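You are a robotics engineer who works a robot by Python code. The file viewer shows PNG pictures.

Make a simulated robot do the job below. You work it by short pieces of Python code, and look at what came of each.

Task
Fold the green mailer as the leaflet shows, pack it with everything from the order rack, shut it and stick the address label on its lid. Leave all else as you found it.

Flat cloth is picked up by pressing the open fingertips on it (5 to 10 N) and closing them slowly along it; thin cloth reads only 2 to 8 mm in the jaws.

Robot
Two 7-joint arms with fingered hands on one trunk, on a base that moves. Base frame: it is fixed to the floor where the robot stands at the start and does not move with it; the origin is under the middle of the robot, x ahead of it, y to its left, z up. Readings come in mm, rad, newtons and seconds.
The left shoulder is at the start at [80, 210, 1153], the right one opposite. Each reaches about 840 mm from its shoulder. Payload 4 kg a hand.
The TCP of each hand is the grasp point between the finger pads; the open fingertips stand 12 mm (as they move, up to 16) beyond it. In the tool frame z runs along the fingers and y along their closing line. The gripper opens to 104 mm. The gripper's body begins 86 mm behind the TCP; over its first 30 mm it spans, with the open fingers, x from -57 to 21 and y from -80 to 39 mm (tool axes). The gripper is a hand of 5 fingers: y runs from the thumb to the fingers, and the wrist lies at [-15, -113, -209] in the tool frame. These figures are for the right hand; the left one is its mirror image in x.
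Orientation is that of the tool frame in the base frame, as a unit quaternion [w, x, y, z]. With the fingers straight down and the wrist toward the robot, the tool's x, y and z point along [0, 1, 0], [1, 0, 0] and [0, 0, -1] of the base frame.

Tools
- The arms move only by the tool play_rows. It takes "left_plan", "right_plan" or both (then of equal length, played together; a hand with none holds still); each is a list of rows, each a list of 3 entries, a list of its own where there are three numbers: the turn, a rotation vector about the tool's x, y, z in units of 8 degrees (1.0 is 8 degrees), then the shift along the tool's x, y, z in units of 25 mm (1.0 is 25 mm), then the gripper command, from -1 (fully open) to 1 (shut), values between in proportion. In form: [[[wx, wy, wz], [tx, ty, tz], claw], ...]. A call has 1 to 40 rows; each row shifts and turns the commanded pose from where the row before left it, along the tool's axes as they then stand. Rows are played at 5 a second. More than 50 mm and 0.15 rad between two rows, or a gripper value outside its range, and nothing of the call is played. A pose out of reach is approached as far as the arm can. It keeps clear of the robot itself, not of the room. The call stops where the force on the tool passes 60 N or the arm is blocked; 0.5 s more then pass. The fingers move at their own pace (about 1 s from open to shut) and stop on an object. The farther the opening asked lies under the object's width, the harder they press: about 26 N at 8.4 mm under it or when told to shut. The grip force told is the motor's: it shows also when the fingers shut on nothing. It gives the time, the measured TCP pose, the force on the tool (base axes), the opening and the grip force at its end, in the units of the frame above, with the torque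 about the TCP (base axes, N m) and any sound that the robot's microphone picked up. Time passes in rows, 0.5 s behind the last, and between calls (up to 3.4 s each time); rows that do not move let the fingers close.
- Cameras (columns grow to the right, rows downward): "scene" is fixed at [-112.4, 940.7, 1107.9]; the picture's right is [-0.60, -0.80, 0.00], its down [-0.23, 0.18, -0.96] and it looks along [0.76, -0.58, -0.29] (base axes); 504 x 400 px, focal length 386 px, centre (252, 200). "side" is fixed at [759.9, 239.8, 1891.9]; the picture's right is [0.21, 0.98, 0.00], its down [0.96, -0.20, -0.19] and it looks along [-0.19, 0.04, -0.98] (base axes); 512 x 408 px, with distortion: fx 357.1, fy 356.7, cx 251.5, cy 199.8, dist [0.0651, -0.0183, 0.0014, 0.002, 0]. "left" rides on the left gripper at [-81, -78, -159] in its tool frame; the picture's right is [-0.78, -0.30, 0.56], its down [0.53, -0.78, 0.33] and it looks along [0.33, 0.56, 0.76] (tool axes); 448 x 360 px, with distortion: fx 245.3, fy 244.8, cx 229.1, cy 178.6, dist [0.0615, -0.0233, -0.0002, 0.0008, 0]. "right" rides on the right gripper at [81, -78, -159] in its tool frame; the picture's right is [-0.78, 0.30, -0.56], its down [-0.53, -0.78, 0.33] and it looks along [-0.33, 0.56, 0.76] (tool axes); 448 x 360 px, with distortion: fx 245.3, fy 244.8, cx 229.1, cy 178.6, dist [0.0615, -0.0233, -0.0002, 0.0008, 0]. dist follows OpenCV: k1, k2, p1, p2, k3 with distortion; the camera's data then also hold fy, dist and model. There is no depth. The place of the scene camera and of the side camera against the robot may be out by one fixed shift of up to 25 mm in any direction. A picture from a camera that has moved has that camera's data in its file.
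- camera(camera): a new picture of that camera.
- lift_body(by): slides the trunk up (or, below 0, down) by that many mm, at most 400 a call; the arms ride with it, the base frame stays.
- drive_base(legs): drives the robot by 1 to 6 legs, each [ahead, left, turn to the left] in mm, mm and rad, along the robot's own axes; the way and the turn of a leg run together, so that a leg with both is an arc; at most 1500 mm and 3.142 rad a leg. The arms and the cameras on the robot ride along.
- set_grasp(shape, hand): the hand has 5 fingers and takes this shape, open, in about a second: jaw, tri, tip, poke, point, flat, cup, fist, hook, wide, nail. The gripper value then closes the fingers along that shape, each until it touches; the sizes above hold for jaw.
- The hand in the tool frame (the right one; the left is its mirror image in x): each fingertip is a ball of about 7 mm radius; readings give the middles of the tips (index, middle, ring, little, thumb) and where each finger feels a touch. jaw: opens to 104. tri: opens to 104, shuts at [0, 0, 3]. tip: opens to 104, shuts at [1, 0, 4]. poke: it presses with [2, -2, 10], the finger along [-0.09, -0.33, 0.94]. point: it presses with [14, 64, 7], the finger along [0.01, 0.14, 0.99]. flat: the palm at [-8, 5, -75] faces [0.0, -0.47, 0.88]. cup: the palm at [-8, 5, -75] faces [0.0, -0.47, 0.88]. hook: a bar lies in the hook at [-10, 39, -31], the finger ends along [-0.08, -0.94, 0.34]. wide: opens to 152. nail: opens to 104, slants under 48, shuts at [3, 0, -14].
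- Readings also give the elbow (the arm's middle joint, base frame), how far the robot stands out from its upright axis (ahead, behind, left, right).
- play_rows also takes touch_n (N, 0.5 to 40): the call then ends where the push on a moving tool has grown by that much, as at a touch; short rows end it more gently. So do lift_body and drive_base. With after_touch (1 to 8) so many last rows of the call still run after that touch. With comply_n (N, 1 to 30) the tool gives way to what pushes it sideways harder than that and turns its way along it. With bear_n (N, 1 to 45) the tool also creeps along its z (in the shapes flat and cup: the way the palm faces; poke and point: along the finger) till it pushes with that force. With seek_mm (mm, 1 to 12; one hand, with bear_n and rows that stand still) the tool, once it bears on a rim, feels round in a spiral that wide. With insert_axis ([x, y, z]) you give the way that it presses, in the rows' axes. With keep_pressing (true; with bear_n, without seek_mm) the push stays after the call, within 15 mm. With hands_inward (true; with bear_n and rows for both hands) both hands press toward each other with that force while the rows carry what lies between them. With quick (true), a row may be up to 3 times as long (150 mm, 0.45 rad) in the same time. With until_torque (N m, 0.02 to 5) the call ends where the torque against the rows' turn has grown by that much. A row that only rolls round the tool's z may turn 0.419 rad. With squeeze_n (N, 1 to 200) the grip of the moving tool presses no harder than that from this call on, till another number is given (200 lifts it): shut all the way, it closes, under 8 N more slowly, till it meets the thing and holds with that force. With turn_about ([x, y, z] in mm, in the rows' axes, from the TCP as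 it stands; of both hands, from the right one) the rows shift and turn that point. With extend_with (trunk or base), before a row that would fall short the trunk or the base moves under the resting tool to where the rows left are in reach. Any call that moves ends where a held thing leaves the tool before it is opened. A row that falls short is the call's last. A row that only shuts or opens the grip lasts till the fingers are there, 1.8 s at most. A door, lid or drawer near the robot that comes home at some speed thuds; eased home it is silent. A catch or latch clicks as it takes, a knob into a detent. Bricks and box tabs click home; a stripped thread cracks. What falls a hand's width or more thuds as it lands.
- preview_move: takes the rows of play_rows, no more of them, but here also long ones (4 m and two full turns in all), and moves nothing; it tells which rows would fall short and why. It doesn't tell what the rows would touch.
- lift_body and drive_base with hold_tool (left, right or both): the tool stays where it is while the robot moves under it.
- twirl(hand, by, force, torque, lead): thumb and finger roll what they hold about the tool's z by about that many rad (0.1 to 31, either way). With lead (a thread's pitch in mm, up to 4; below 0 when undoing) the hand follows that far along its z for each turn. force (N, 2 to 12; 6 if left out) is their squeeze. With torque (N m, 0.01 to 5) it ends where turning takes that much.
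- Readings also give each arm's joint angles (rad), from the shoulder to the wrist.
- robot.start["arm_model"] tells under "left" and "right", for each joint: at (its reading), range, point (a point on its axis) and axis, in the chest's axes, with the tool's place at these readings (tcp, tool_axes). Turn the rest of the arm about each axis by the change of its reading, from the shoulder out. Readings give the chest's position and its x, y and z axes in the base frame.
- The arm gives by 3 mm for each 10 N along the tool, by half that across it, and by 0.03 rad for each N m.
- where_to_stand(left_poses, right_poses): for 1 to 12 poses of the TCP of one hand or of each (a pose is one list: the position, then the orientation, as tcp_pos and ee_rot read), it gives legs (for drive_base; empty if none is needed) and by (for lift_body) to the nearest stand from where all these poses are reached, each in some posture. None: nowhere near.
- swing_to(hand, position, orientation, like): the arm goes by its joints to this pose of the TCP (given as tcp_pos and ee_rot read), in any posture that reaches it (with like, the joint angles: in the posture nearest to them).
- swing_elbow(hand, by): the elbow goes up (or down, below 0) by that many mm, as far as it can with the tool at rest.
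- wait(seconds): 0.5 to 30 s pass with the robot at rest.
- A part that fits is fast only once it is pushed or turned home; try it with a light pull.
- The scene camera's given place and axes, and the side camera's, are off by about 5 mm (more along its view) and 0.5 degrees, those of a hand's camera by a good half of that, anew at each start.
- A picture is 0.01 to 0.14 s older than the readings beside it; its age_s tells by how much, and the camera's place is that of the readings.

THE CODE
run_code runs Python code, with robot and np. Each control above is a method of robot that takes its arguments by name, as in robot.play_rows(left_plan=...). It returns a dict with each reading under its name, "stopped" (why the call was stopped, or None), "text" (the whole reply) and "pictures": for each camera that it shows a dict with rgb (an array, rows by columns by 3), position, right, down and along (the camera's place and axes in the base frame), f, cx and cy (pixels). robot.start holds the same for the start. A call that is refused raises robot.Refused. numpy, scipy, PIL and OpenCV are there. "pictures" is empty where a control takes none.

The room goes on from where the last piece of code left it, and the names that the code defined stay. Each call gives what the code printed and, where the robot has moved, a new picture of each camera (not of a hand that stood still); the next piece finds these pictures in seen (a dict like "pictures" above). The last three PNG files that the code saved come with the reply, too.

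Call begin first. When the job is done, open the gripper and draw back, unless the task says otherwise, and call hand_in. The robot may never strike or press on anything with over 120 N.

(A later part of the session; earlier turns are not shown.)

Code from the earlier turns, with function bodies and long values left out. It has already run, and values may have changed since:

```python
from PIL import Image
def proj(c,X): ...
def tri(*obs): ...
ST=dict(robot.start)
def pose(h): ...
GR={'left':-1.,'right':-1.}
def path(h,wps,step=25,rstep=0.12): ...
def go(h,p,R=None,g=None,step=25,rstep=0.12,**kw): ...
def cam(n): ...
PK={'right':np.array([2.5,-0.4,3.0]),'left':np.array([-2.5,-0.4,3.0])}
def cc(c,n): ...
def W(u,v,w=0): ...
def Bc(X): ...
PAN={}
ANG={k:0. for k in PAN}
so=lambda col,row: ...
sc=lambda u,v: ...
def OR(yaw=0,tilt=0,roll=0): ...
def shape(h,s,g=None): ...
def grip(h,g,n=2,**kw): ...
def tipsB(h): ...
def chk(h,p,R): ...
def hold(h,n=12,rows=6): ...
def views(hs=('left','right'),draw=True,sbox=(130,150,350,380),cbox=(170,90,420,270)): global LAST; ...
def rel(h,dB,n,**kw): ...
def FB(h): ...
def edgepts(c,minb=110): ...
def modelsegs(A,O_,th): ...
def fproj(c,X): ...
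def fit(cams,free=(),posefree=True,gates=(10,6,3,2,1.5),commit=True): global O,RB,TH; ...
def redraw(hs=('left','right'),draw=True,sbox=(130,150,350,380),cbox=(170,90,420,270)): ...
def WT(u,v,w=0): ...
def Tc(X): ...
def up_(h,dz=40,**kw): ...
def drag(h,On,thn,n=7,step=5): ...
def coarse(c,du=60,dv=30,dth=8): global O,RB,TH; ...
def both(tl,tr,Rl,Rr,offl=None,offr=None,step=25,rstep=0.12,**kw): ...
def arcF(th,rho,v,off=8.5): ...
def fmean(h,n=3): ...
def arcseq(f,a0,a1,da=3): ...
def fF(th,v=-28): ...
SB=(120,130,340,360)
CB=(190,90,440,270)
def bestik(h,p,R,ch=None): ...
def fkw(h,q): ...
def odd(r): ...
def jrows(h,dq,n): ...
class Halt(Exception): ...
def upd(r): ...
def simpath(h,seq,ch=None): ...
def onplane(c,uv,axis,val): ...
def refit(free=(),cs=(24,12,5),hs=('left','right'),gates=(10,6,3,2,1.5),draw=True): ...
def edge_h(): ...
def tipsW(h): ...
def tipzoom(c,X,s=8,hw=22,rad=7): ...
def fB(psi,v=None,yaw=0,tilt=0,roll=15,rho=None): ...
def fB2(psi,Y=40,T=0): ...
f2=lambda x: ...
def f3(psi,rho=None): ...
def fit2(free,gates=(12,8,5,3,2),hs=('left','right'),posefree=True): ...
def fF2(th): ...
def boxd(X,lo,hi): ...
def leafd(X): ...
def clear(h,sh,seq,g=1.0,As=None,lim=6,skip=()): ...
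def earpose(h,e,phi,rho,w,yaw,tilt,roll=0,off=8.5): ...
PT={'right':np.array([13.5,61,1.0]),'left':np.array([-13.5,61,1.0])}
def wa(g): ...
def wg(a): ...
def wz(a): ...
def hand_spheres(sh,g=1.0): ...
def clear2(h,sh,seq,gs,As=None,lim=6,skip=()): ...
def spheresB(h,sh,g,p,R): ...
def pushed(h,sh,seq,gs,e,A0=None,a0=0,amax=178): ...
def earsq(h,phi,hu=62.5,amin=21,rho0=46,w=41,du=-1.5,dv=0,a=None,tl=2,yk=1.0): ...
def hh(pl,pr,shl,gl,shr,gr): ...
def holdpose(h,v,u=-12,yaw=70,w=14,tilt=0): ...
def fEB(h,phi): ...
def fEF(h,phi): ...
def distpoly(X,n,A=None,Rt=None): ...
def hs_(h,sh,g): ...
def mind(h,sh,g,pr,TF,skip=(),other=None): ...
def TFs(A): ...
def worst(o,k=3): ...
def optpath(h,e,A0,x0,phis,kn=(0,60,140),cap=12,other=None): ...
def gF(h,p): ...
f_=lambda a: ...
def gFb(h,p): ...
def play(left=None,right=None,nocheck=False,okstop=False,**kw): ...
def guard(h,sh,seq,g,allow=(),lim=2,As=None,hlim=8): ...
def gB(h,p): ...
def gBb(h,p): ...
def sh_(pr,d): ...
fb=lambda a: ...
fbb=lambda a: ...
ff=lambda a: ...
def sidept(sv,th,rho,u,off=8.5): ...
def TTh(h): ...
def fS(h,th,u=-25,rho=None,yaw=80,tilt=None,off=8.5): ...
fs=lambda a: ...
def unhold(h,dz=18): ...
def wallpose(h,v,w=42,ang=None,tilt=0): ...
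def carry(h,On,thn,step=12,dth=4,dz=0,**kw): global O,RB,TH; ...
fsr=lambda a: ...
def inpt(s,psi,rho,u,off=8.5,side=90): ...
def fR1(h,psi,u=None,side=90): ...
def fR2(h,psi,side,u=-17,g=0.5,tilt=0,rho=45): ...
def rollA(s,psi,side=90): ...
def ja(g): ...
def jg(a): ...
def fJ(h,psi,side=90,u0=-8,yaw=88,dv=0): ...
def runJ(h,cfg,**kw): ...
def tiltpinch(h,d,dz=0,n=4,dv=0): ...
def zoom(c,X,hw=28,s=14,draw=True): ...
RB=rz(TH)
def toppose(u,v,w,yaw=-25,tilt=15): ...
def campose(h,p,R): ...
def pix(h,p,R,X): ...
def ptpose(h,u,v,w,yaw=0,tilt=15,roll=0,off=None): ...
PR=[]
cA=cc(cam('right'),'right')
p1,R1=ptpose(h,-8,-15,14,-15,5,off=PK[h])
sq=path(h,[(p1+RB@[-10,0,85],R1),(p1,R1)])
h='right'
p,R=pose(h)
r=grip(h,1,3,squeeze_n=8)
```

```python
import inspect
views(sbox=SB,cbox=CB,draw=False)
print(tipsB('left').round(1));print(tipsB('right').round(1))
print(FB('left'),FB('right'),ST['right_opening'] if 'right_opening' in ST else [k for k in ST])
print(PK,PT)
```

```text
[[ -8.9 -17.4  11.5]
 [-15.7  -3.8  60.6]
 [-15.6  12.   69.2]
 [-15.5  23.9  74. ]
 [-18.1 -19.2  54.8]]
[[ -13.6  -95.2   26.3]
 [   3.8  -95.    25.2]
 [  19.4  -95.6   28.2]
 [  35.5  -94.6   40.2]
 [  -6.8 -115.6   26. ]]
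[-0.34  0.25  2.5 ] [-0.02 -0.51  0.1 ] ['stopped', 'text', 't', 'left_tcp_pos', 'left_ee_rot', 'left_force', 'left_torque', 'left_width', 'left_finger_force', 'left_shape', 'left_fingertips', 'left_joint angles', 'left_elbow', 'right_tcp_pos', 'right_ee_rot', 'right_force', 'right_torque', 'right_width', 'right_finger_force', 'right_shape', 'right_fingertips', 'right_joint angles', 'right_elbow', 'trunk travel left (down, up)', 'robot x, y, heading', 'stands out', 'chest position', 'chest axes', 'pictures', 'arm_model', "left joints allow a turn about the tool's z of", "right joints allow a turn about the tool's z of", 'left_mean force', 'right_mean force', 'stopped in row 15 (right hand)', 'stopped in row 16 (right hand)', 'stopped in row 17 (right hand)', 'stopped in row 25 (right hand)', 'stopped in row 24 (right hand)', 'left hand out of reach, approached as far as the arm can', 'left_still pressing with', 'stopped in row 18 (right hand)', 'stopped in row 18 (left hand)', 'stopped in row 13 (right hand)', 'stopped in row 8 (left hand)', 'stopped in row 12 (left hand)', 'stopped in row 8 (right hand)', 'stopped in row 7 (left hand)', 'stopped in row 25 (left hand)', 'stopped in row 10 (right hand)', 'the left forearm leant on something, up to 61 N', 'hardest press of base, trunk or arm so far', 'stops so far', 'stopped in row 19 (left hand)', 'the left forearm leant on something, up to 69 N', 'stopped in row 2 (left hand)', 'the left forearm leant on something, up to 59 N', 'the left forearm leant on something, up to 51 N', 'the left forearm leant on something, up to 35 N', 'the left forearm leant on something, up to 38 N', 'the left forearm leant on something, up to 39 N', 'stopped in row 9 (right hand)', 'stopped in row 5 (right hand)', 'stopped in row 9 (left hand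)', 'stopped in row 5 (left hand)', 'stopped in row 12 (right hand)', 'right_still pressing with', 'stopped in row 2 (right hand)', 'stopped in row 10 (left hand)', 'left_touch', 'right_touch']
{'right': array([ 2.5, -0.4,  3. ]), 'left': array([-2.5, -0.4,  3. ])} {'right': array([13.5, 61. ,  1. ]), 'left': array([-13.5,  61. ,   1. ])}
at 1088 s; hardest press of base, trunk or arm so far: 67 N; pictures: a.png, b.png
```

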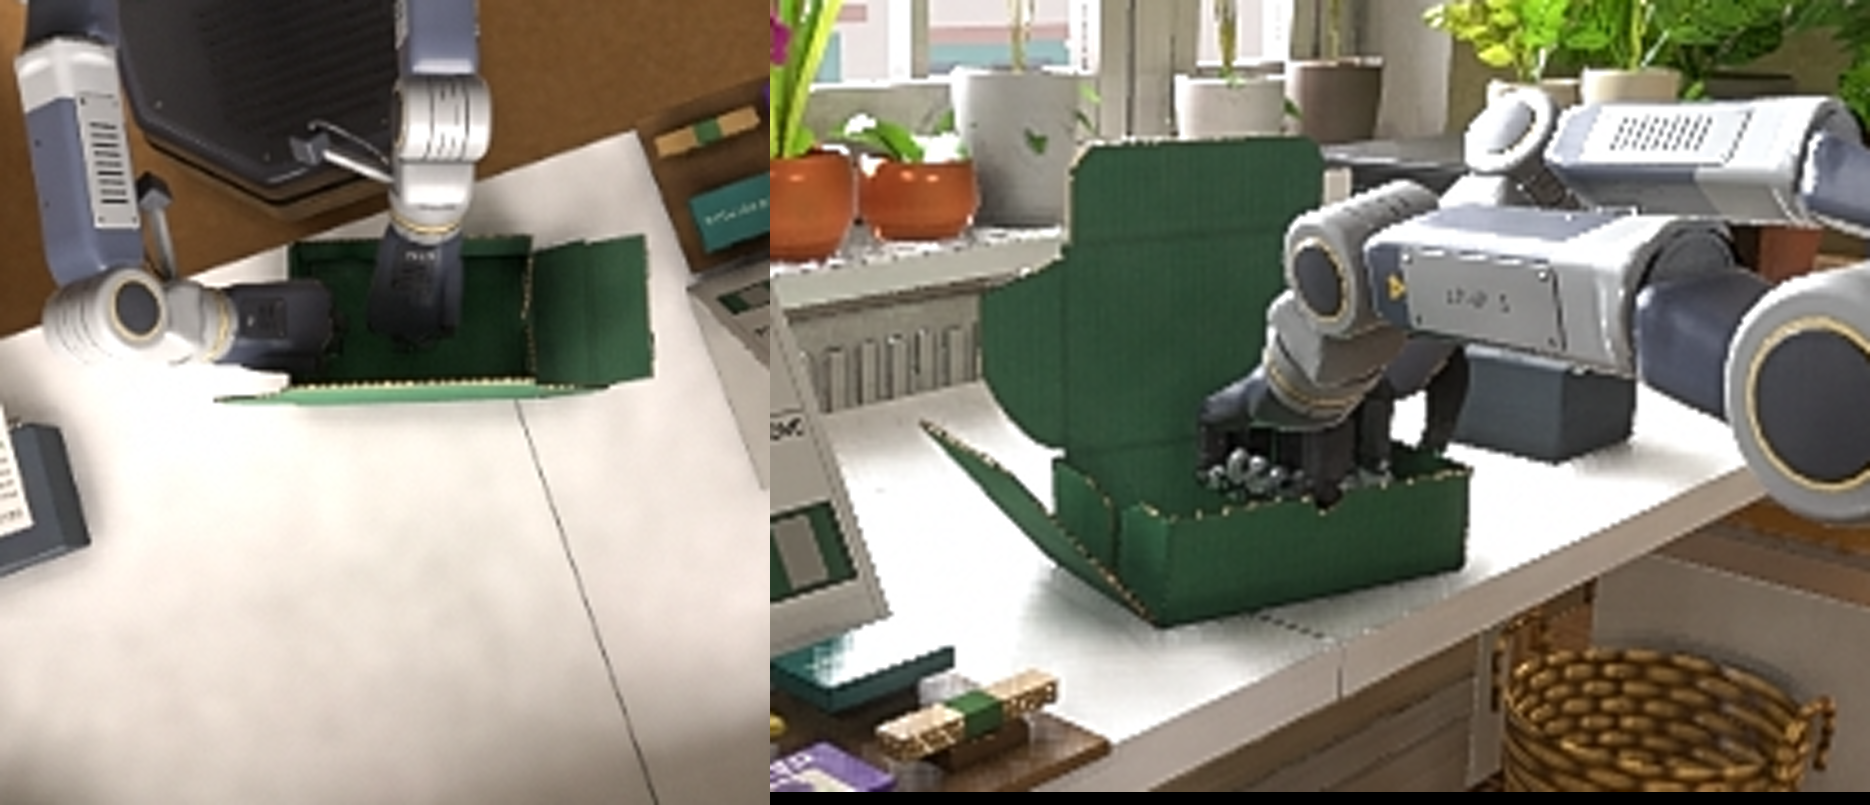

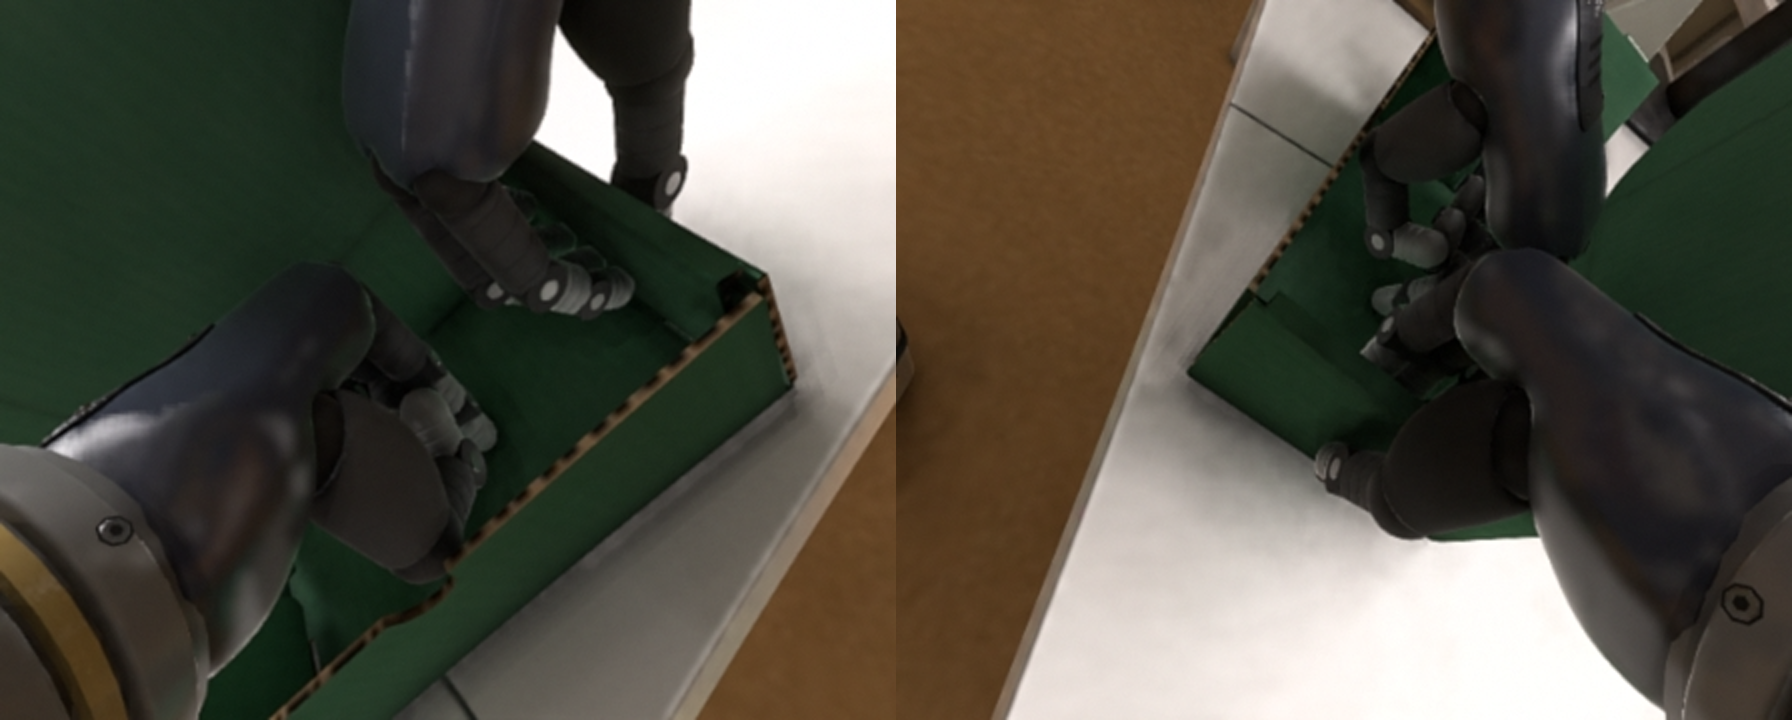

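```python
a=zoom(LAST['left'],W(-45,-102,45),hw=45,s=10,draw=False);b=zoom(LAST['right'],W(-50,-104,55),hw=45,s=10,draw=False)
Image.fromarray(np.hstack([a,b])).save('a.png')
a=zoom(LAST['left'],W(-45,-102,45),hw=45,s=10,draw=True);b=zoom(LAST['right'],W(-50,-104,55),hw=45,s=10,draw=True)
Image.fromarray(np.hstack([a,b])).save('b.png')
print(PAN['rollR'],PAN['inR'],PAN['sideR'])
```

```text
('sideR', (0, -171.60000000000002), (0, -1), [(-62.5, -171.60000000000002), (-62.5, -178.4), (62.5, -178.4), (62.5, -171.60000000000002)]) ('rollR', (0, -178.4), (0, -1), [(-62.5, -178.4), (-60, -240.3), (60, -240.3), (62.5, -178.4)]) ('floor', (0, -107.2), (0, -1), [(-66.5, -107.2), (-66.5, -171.60000000000002), (66.5, -171.60000000000002), (66.5, -107.2)])
at 1088 s; hardest press of base, trunk or arm so far: 67 N; pictures: a.png, b.png
```

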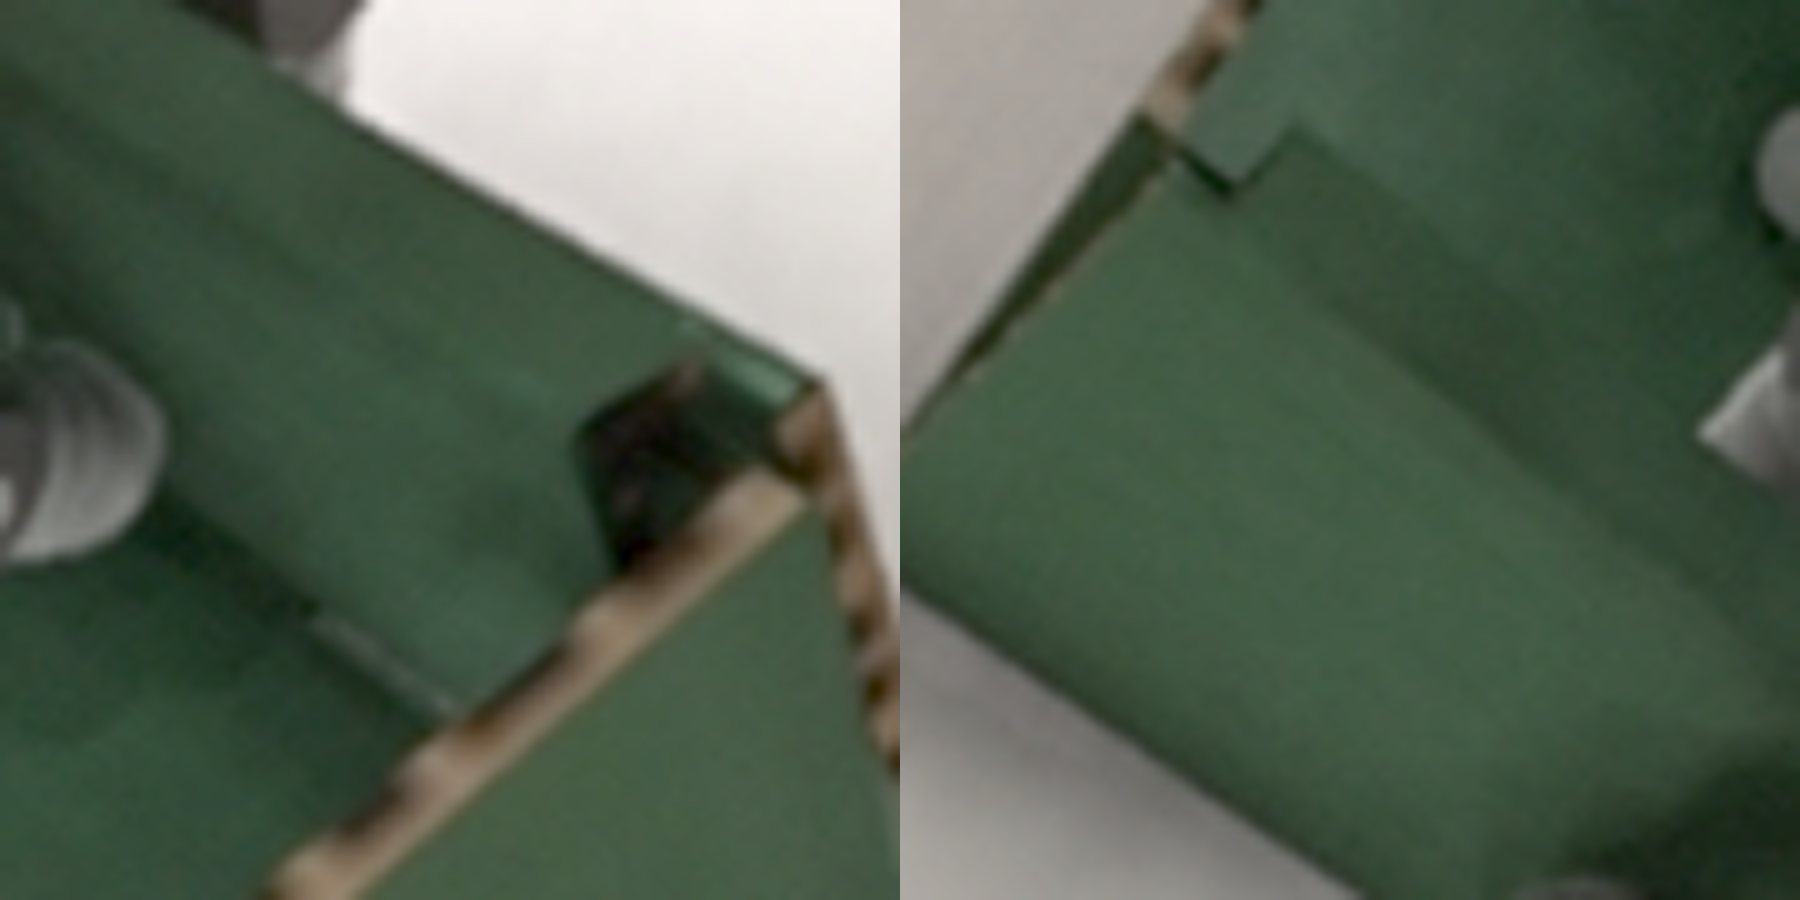

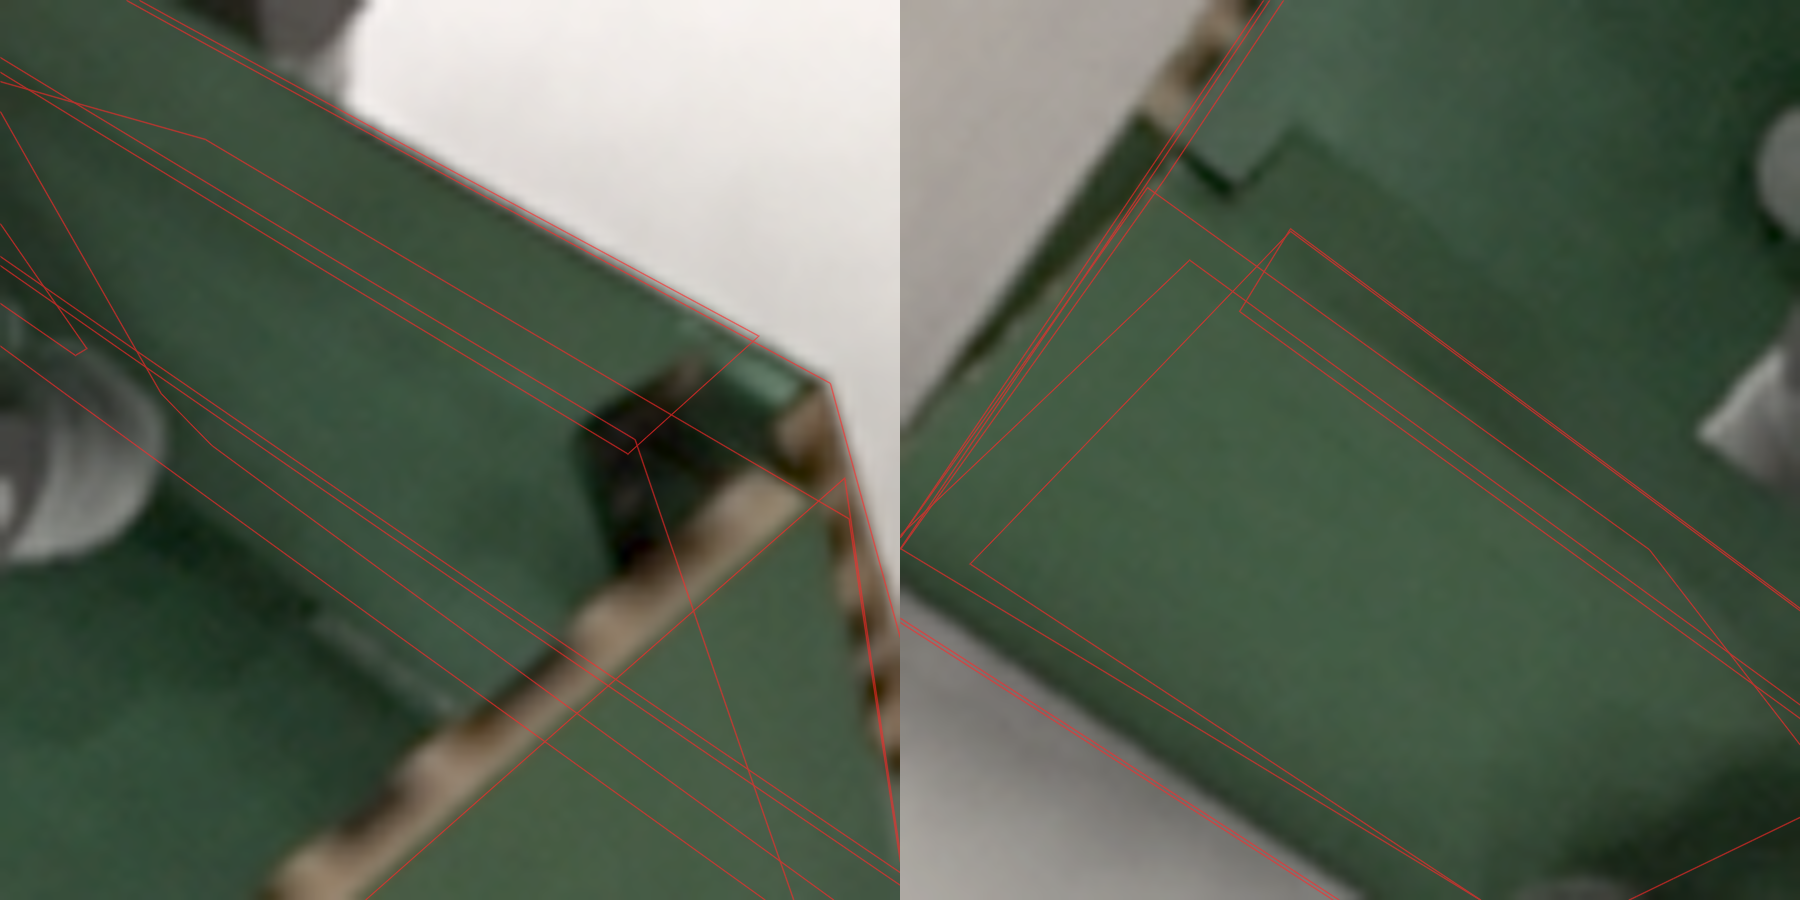

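```python
def handgap(h,sh,g,s):
    o='left' if h=='right' else 'right'
    n2,X2,r2=spheresB(o,ST[o+'_shape'],GR[o],*pose(o));n1,X1,r1=spheresB(h,sh,g,*s)
    D=np.linalg.norm(X1[:,None]-X2[None],axis=2)-r1[:,None]-r2[None];i,j=np.unravel_index(D.argmin(),D.shape)
    return round(float(D[i,j]),1),n1[i],n2[j]
fd=np.array([0.09,-0.33,0.94])
for yaw in (-60,-40,-20,0,20):
  for tilt in (15,25,35,45):
    for roll in (0,):
      s=ptpose('left',-48,-103,77,yaw,tilt,roll,off=PK['left'])
      print(yaw,tilt,roll,(RB.T@s[1]@fd).round(2),handgap('left','poke',GR['left'],s))
print(GR, ST['left_joint angles'])
```

```text
-60 15 0 [ 0.04  0.11 -0.99] (-17.9, 'f2', 'palm')
-60 25 0 [ 0.13 -0.04 -0.99] (-15.7, 'f2', 'palm')
-60 35 0 [ 0.21 -0.19 -0.96] (-9.2, 'f2', 'palm')
-60 45 0 [ 0.29 -0.33 -0.9 ] (-5.6, 'f2', 'palm')
-40 15 0 [ 0.    0.12 -0.99] (-13.7, 'f2', 'palm')
-40 25 0 [ 0.13  0.01 -0.99] (-9.9, 'f2', 'palm')
-40 35 0 [ 0.26 -0.1  -0.96] (-3.5, 'f2', 'palm')
-40 45 0 [ 0.39 -0.21 -0.9 ] (2.8, 'f2', 'palm')
-20 15 0 [-0.04  0.11 -0.99] (-14.7, 'f1', 'palm')
-20 25 0 [ 0.12  0.05 -0.99] (-7.3, 'f1', 'palm')
-20 35 0 [ 0.28 -0.01 -0.96] (0.9, 'f1', 'palm')
-20 45 0 [ 0.44 -0.06 -0.9 ] (8.7, 'f1', 'palm')
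0 15 0 [-0.08  0.09 -0.99] (-11.2, 'f1', 'palm')
0 25 0 [ 0.1   0.09 -0.99] (-3.1, 'f1', 'palm')
0 35 0 [ 0.27  0.09 -0.96] (5.1, 'f1', 'palm')
0 45 0 [ 0.43  0.09 -0.9 ] (13.0, 'f1', 'palm')
20 15 0 [-0.1   0.06 -0.99] (-4.0, 'f1', 'palm')
20 25 0 [ 0.06  0.12 -0.99] (2.6, 'f1', 'palm')
20 35 0 [ 0.22  0.18 -0.96] (9.9, 'f1', 'palm')
20 45 0 [ 0.37  0.23 -0.9 ] (17.5, 'f1', 'palm')
{'left': -1.0, 'right': 1} [-0.464, 0.326, 0.195, 1.192, 0.164, -0.806, -0.339]
at 1088 s; hardest press of base, trunk or arm so far: 67 N; pictures: none, as the robot has not moved
```

```python
print(set(spheresB('left','poke',-1,*pose('left'))[0]))
res=[]
for yaw in (-30,-15,0,15,30):
  for tilt in (25,32,40):
    for roll in (-20,-10,0,10,20):
      s=ptpose('left',-50,-103,77,yaw,tilt,roll,off=PK['left'])
      g=handgap('left','poke',-1,s)
      if g[0]<4: continue
      seq=path('left',[(s[0]+[0,0,20],s[1]),s])
      j6,mg,er,q=simpath('left',seq)
      print(yaw,tilt,roll,(RB.T@s[1]@fd).round(2),g,round(j6,2),round(mg,2),round(er,1))
```

```text
{'f2', 'tip0', 'f3', 'cuff', 'f0', 'wrist', 'thumbtip', 'thumb', 'cam', 'f1', 'thumbbase', 'palm'}
-30 32 20 [ 0.35  0.27 -0.9 ] (6.2, 'f1', 'palm') -0.26 1.04 0.1
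-30 40 0 [ 0.35 -0.1  -0.93] (4.6, 'f1', 'palm') -0.42 1.11 0.1
-30 40 10 [ 0.41  0.05 -0.91] (8.0, 'f1', 'palm') -0.15 1.08 0.1
-30 40 20 [ 0.46  0.2  -0.87] (11.5, 'f1', 'palm') -0.09 1.08 0.2
-15 32 20 [ 0.27  0.35 -0.9 ] (5.2, 'f1', 'palm') -0.59 0.97 0.1
-15 40 -10 [ 0.32 -0.16 -0.93] (4.2, 'f1', 'palm') -0.23 1.1 0.2
-15 40 0 [ 0.36 -0.   -0.93] (7.9, 'f1', 'palm') -0.04 1.07 0.2
-15 40 10 [ 0.39  0.16 -0.91] (9.6, 'f1', 'palm') -0.32 1.07 0.1
-15 40 20 [ 0.39  0.32 -0.87] (11.5, 'f1', 'palm') -0.49 0.96 0.1
0 32 0 [ 0.22  0.09 -0.97] (4.5, 'f1', 'palm') -0.55 0.99 0.1
0 32 10 [ 0.2   0.25 -0.95] (4.9, 'f1', 'palm') -0.64 0.92 0.1
0 32 20 [ 0.17  0.41 -0.9 ] (5.0, 'f1', 'palm') -0.7 0.87 0.2
0 40 -20 [ 0.33 -0.24 -0.91] (7.0, 'f1', 'palm') 0.05 0.62 0.2
0 40 -10 [ 0.35 -0.07 -0.93] (9.0, 'f1', 'palm') -0.23 1.08 0.1
0 40 0 [ 0.35  0.09 -0.93] (10.9, 'f1', 'palm') -0.44 0.99 0.1
0 40 10 [ 0.33  0.25 -0.91] (11.5, 'f1', 'palm') -0.55 0.9 0.2
0 40 20 [ 0.3   0.41 -0.87] (11.8, 'f1', 'palm') -0.61 0.85 0.2
15 32 -20 [ 0.26 -0.18 -0.95] (7.4, 'f1', 'palm') -0.44 1.02 0.1
15 32 -10 [ 0.23 -0.02 -0.97] (8.5, 'f1', 'palm') -0.59 0.93 0.1
15 32 0 [ 0.19  0.14 -0.97] (8.2, 'f1', 'palm') -0.66 0.87 0.2
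15 32 10 [ 0.13  0.3  -0.95] (7.6, 'f1', 'palm') -0.72 0.83 0.1
15 32 20 [ 0.06  0.44 -0.9 ] (5.7, 'f1', 'palm') -0.75 0.74 0.1
15 40 -20 [ 0.38 -0.14 -0.91] (13.1, 'f1', 'palm') -0.33 1.01 0.2
15 40 -10 [ 0.36  0.02 -0.93] (14.1, 'f1', 'palm') -0.49 0.92 0.1
15 40 0 [ 0.32  0.18 -0.93] (14.4, 'f1', 'palm') -0.58 0.85 0.2
15 40 10 [ 0.26  0.33 -0.91] (13.6, 'f1', 'palm') -0.64 0.81 0.2
15 40 20 [ 0.18  0.47 -0.87] (12.2, 'f1', 'palm') -0.7 0.72 0.2
30 25 -20 [ 0.19 -0.16 -0.97] (10.2, 'f1', 'palm') -0.65 0.89 0.2
30 25 -10 [ 0.12 -0.02 -0.99] (9.7, 'f1', 'palm') -0.72 0.85 0.1
30 25 0 [ 0.04  0.13 -0.99] (7.9, 'f1', 'palm') -0.76 0.79 0.1
30 32 -20 [ 0.3  -0.1  -0.95] (14.4, 'f1', 'palm') -0.59 0.87 0.1
30 32 -10 [ 0.23  0.04 -0.97] (14.3, 'f1', 'palm') -0.66 0.83 0.1
30 32 0 [ 0.14  0.19 -0.97] (12.5, 'f1', 'palm') -0.72 0.79 0.1
30 32 10 [ 0.05  0.32 -0.95] (5.6, 'palm', 'cam') -0.75 0.64 0.2
30 40 -20 [ 0.41 -0.04 -0.91] (19.5, 'f1', 'palm') -0.52 0.86 0.2
30 40 -10 [ 0.34  0.11 -0.93] (19.0, 'f1', 'palm') -0.59 0.81 0.2
30 40 0 [ 0.26  0.25 -0.93] (18.0, 'f1', 'palm') -0.65 0.76 0.2
30 40 10 [ 0.16  0.38 -0.91] (12.9, 'palm', 'cam') -0.71 0.6 0.1
30 40 20 [ 0.05  0.5  -0.87] (5.9, 'palm', 'cam') -0.75 0.48 0.2
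at 1088 s; hardest press of base, trunk or arm so far: 67 N; pictures: none, as the robot has not moved
```

```python
p,R=pose('left')
s1=(p+[0,0,85],R)
s2=ptpose('left',-50,-70,100,30,27,-10,off=PK['left'])
s3=ptpose('left',-48,-102,86,30,27,-10,off=PK['left'])
seq=path('left',[s1,s2,s3])
print(simpath('left',seq)[:3])
guard('left','poke',seq,-1,allow=('floor',),lim=1,hlim=6)
play(left=seq);print(tipsB('left').round(1),FB('left'),FB('right'))
views(sbox=SB,cbox=CB,draw=False)
```

```text
(np.float64(-0.8489224414579314), np.float64(0.8958898812384162), np.float64(0.05899549512690853))
clear left {}
  hands (12.1, 'f0', 'palm', 8)
t=1091.1 stop=None
 left p=[538.2, 151.0, 824.8] F=[0.2, -0.7, -0.6] T=[-0.01, 0.03, -0.01] w=0.0 ff=0.1
  right_touch: [[7.8, 7.6, 2.9], [-10.0, 3.4, 4.2], [-25.9, 2.2, -0.5], None, [-0.1, -3.4, 2.8]]
  left joints allow a turn about the tool's z of: [0.698, 0.0]
  hardest press of base, trunk or arm so far: 67 N
  stops so far: 6, the hardest at 64 N
  err left [-1.25 -0.55  1.97] [-0.23  0.07  0.07]
[[ -49.2 -102.3   87.6]
 [ -80.5  -97.1  128.4]
 [ -93.6  -85.4  132.5]
 [-102.7  -76.5  134. ]
 [ -70.4 -110.1  126. ]] [ 0.31 -0.66 -0.6 ] [ 0.12  0.52 -0.3 ]
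at 1091 s; hardest press of base, trunk or arm so far: 67 N; pictures: scene, left, side, a.png, b.png
```

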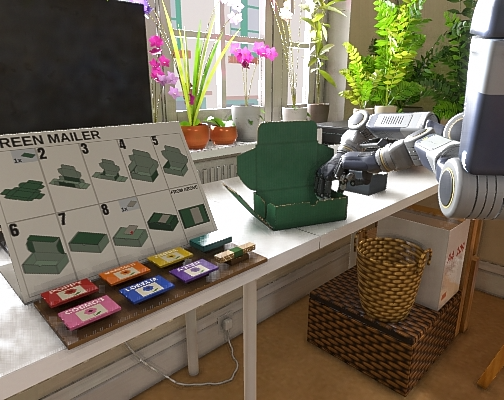

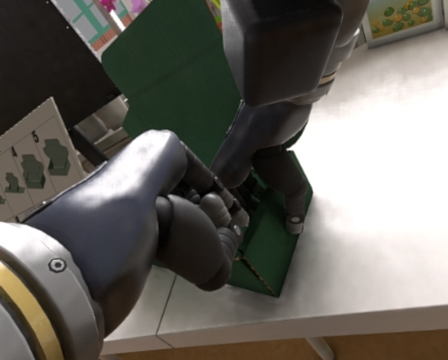

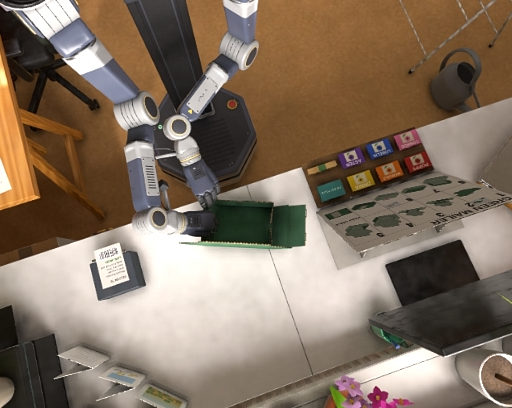

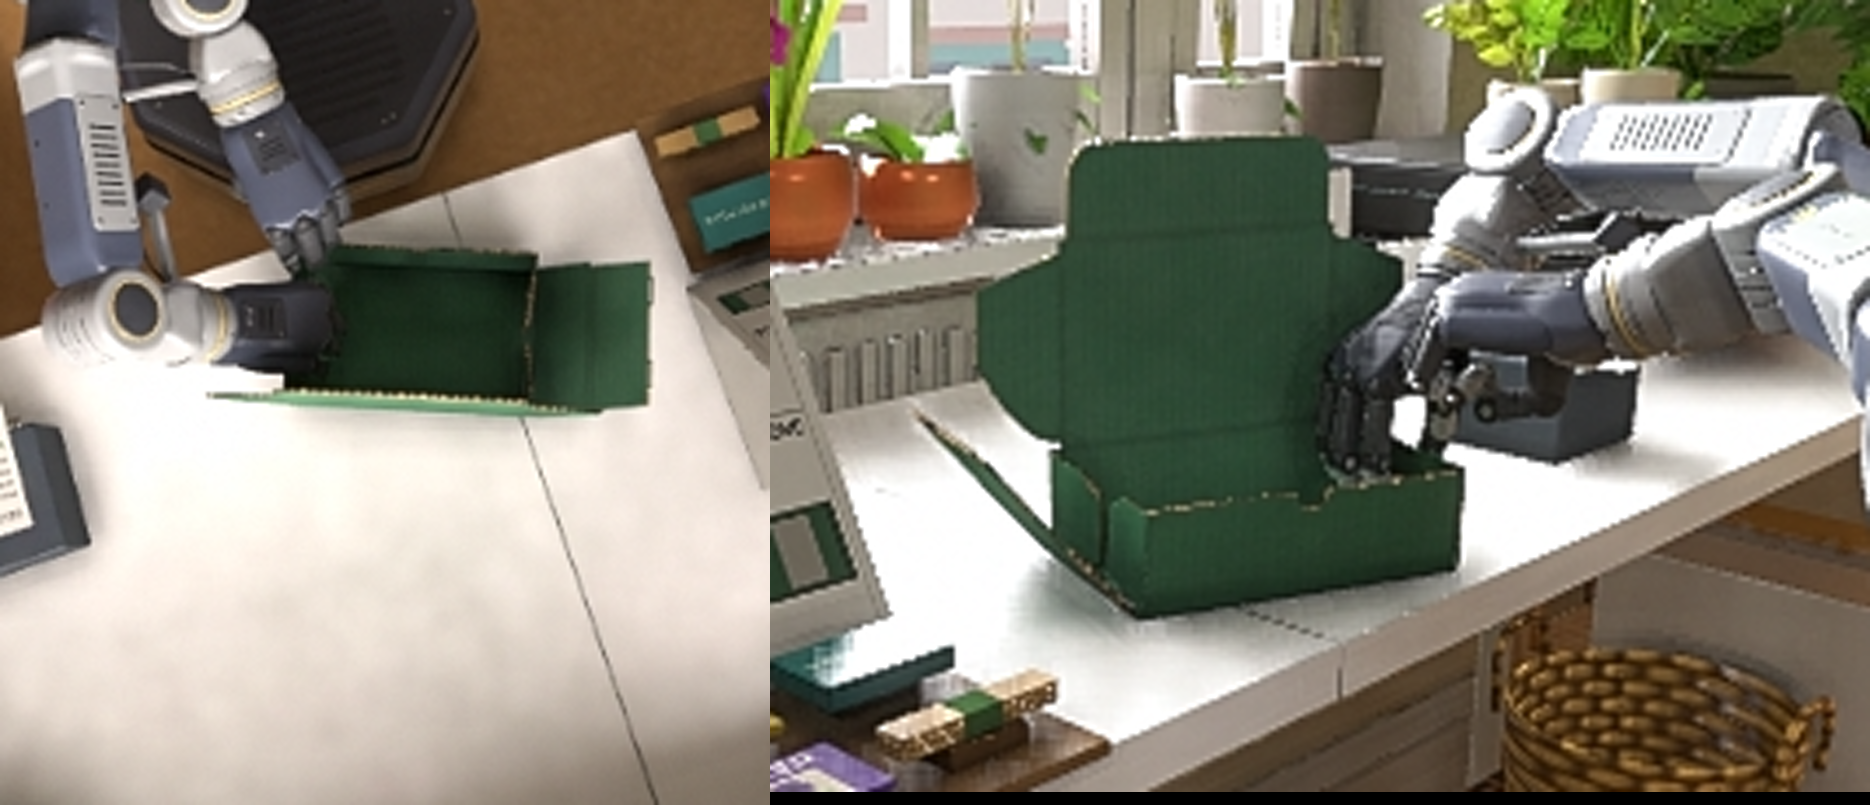

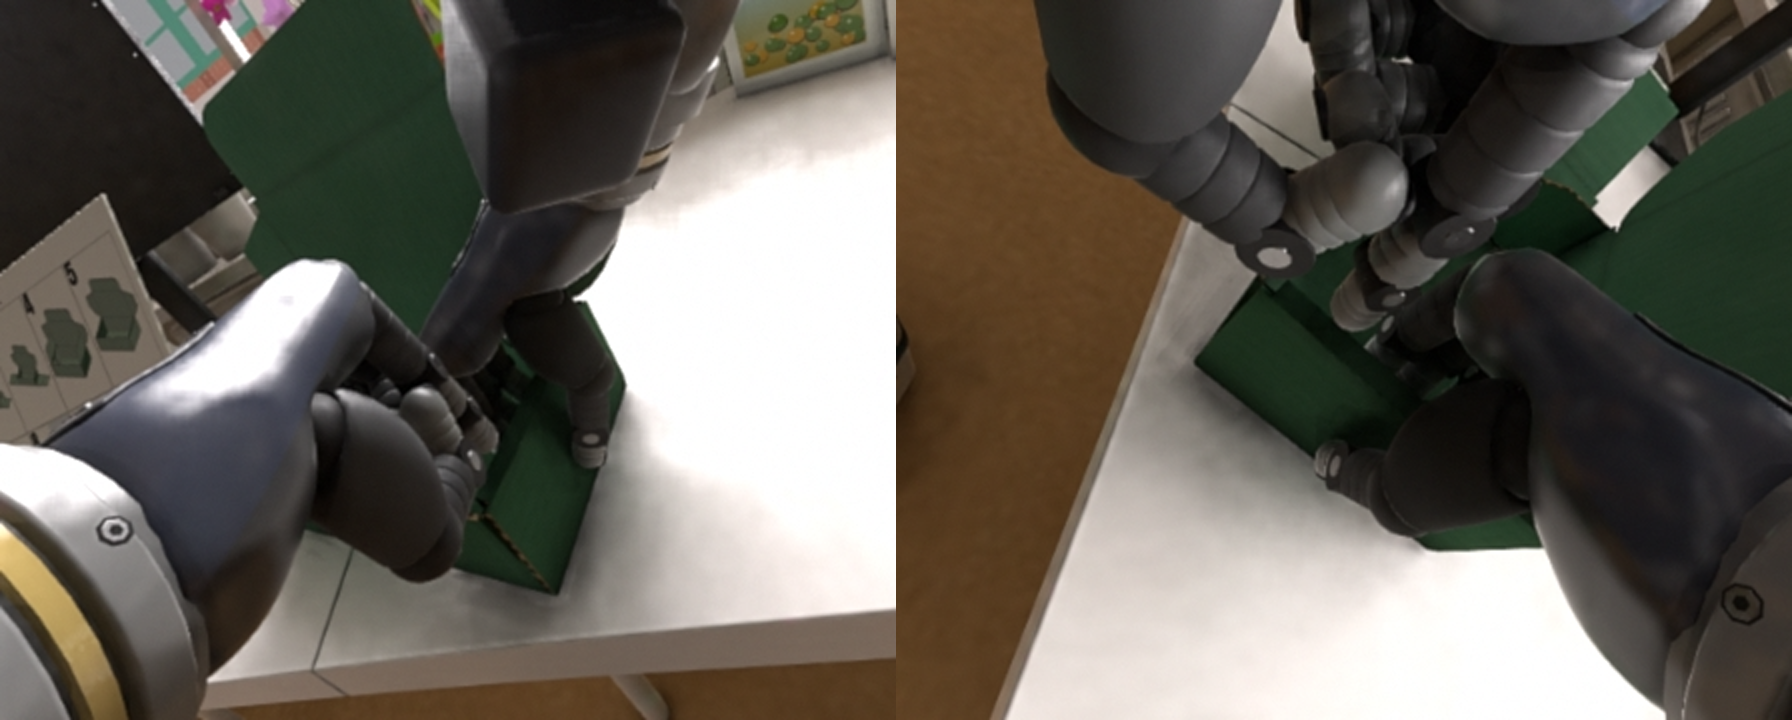

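```python
refit(free=('front','back'))
print(tipsB('left').round(1)[0],tipsB('right').round(1))
a=zoom(LAST['left'],W(-55,-104,55),hw=40,s=11,draw=False);b=zoom(LAST['right'],W(-50,-104,55),hw=40,s=11,draw=False)
Image.fromarray(np.hstack([a,b])).save('c.png')
```

```text
fit [615.6  238.52 -13.92] {'front': 83.2, 'back': 88.1} rms 0.79 [430, 450, 265, 170]
T [-51.35  19.12   0.  ] -13.923359716010717
[ -51.8 -105.1   87.6] [[ -16.3  -94.    26.5]
 [   1.1  -92.8   25.2]
 [  16.8  -93.    28.3]
 [  32.7  -89.7   40.1]
 [  -8.6 -113.    25.9]]
at 1091 s; hardest press of base, trunk or arm so far: 67 N; pictures: a.png, b.png, c.png
```

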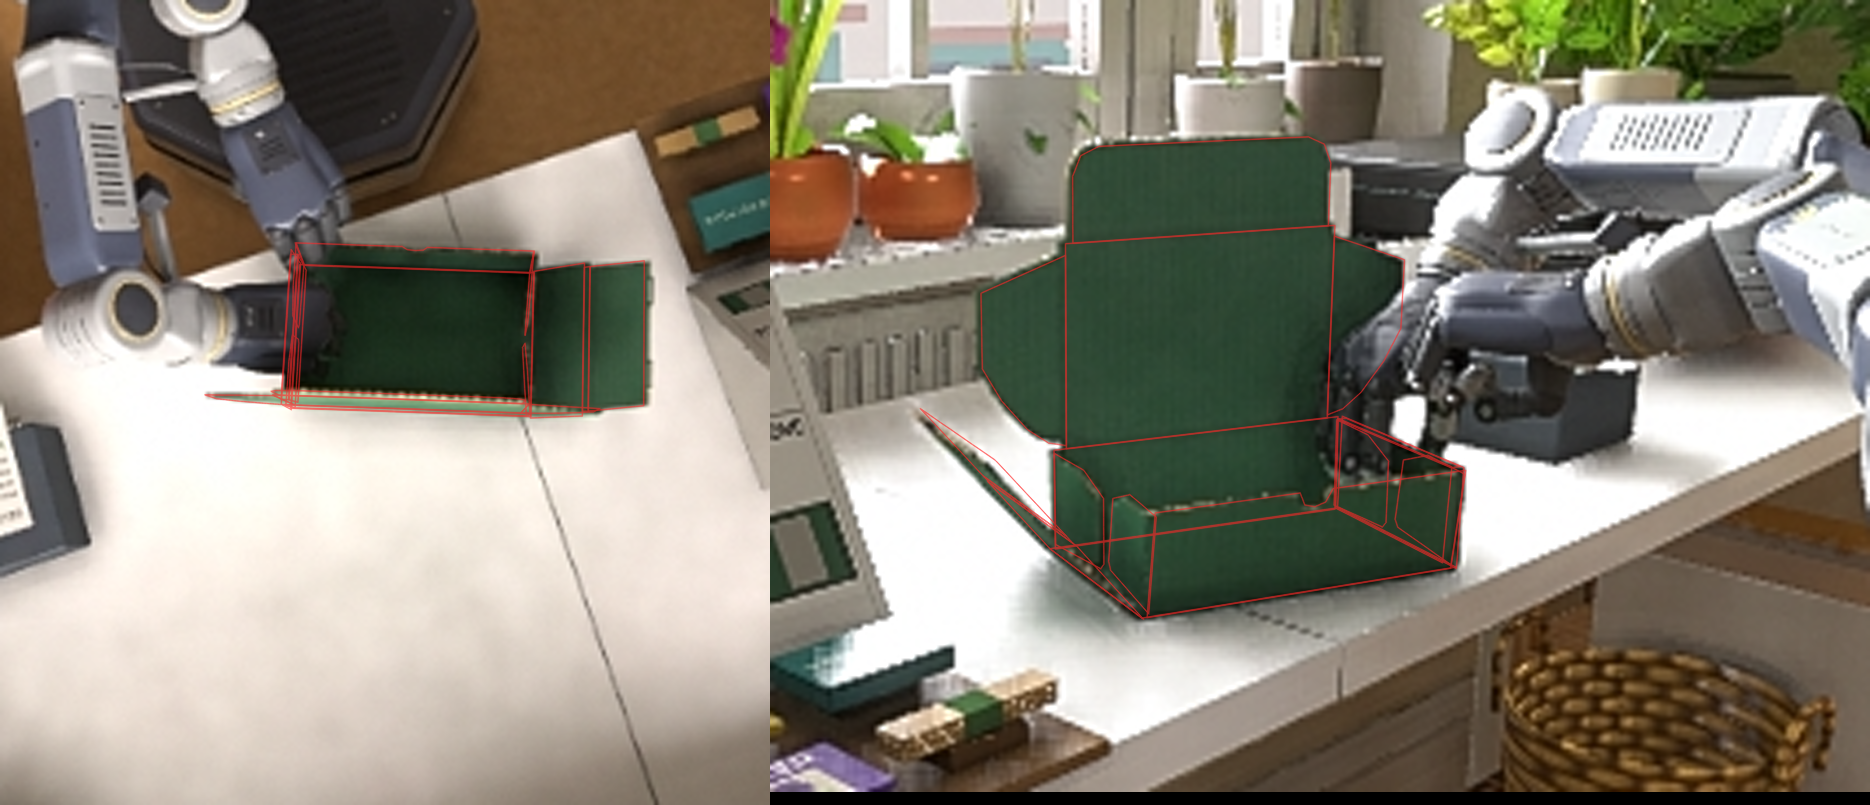

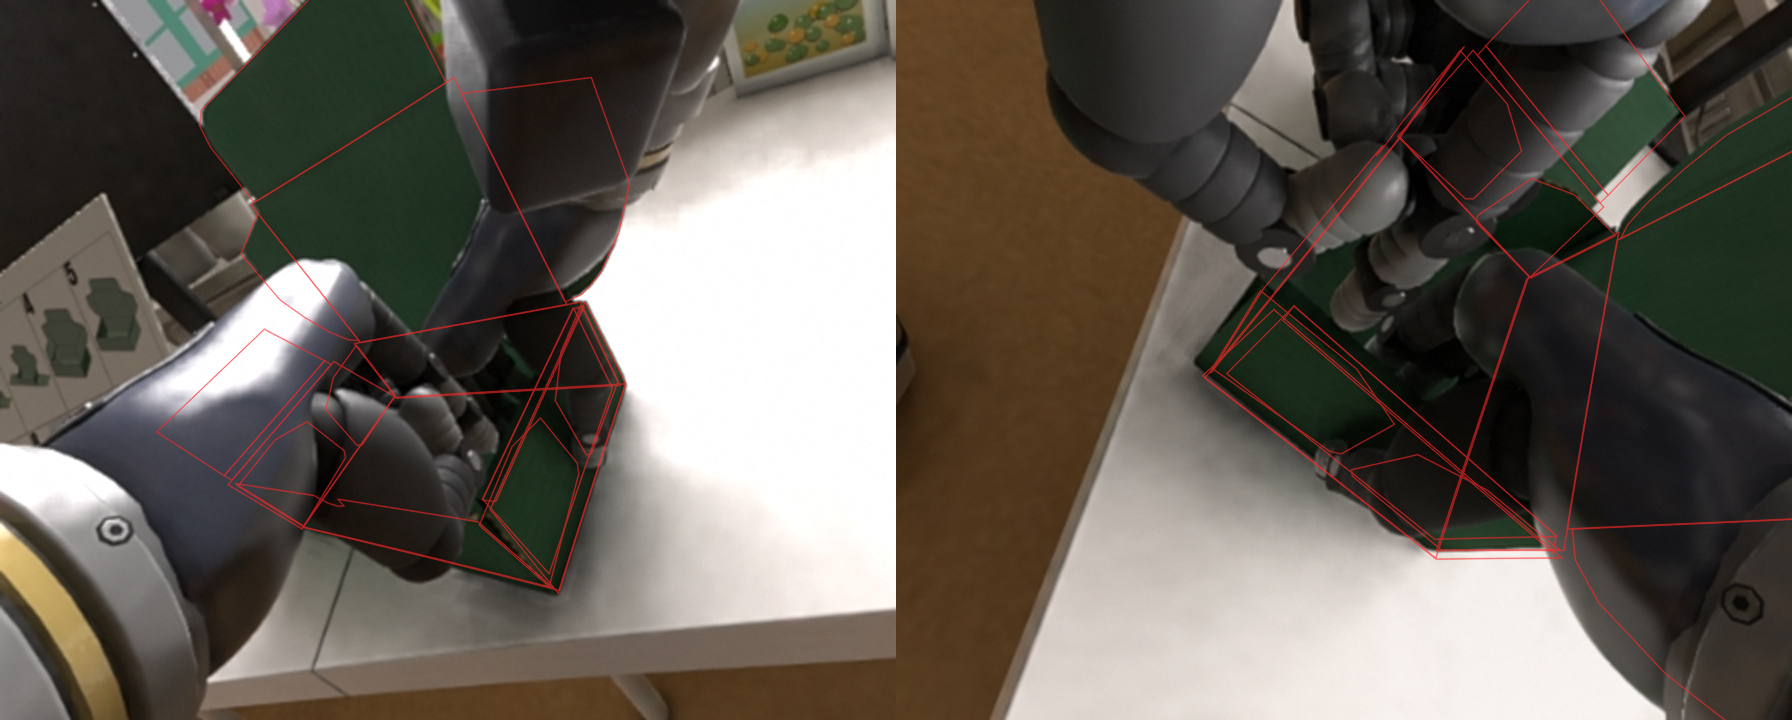

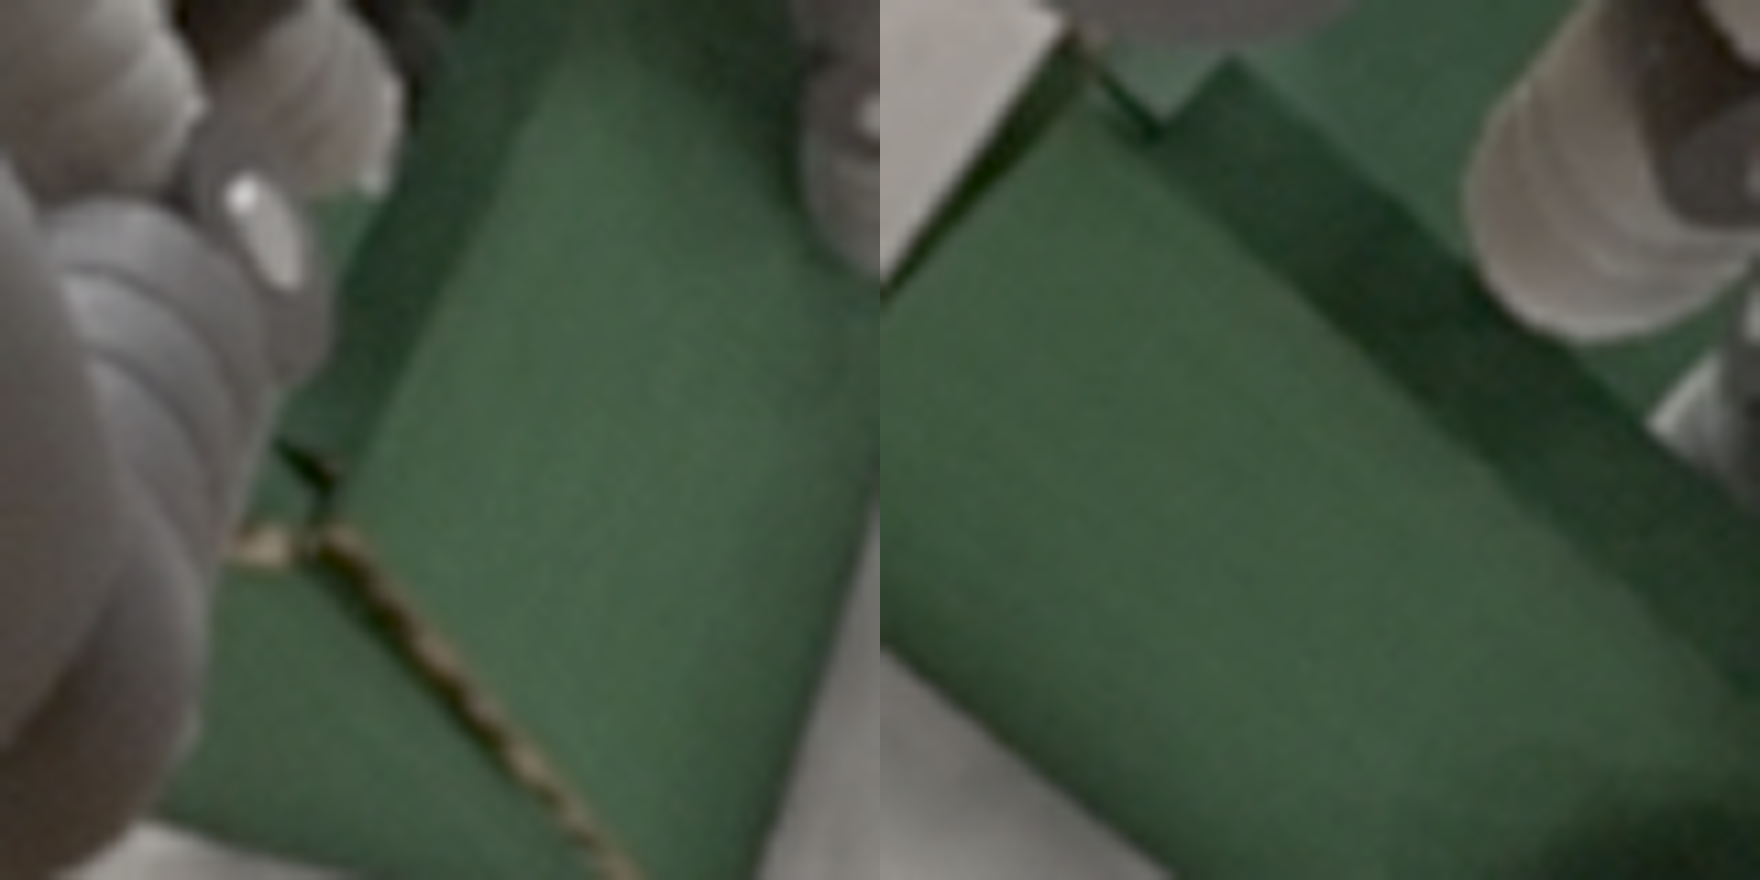

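```python
def zpix(c,X,hw,s,pt):
    x,y=np.round(np.ravel(proj(c,X))[:2]).astype(int);H_,W_=c['rgb'].shape[:2]
    x=int(np.clip(x,hw,W_-hw));y=int(np.clip(y,hw,H_-hw))
    return np.array([x-hw+pt[0]/s-0.5,y-hw+pt[1]/s-0.5])
L=lambda pt:zpix(LAST['left'],W(-55,-104,55),40,11,pt);Rr=lambda pt:zpix(LAST['right'],W(-50,-104,55),40,11,pt)
for nm,pl,pr in (('corner',(335,530),(205,70)),('start',(335,492),(280,137)),('end',(278,440),(352,58))):
    try:
        r=tri([(LAST['left'],L(pl)),(LAST['right'],Rr(pr))]);print(nm,r)
    except Exception as e: print(e)
```

```text
tuple indices must be integers or slices, not str
tuple indices must be integers or slices, not str
tuple indices must be integers or slices, not str
at 1091 s; hardest press of base, trunk or arm so far: 67 N; pictures: none, as the robot has not moved
```

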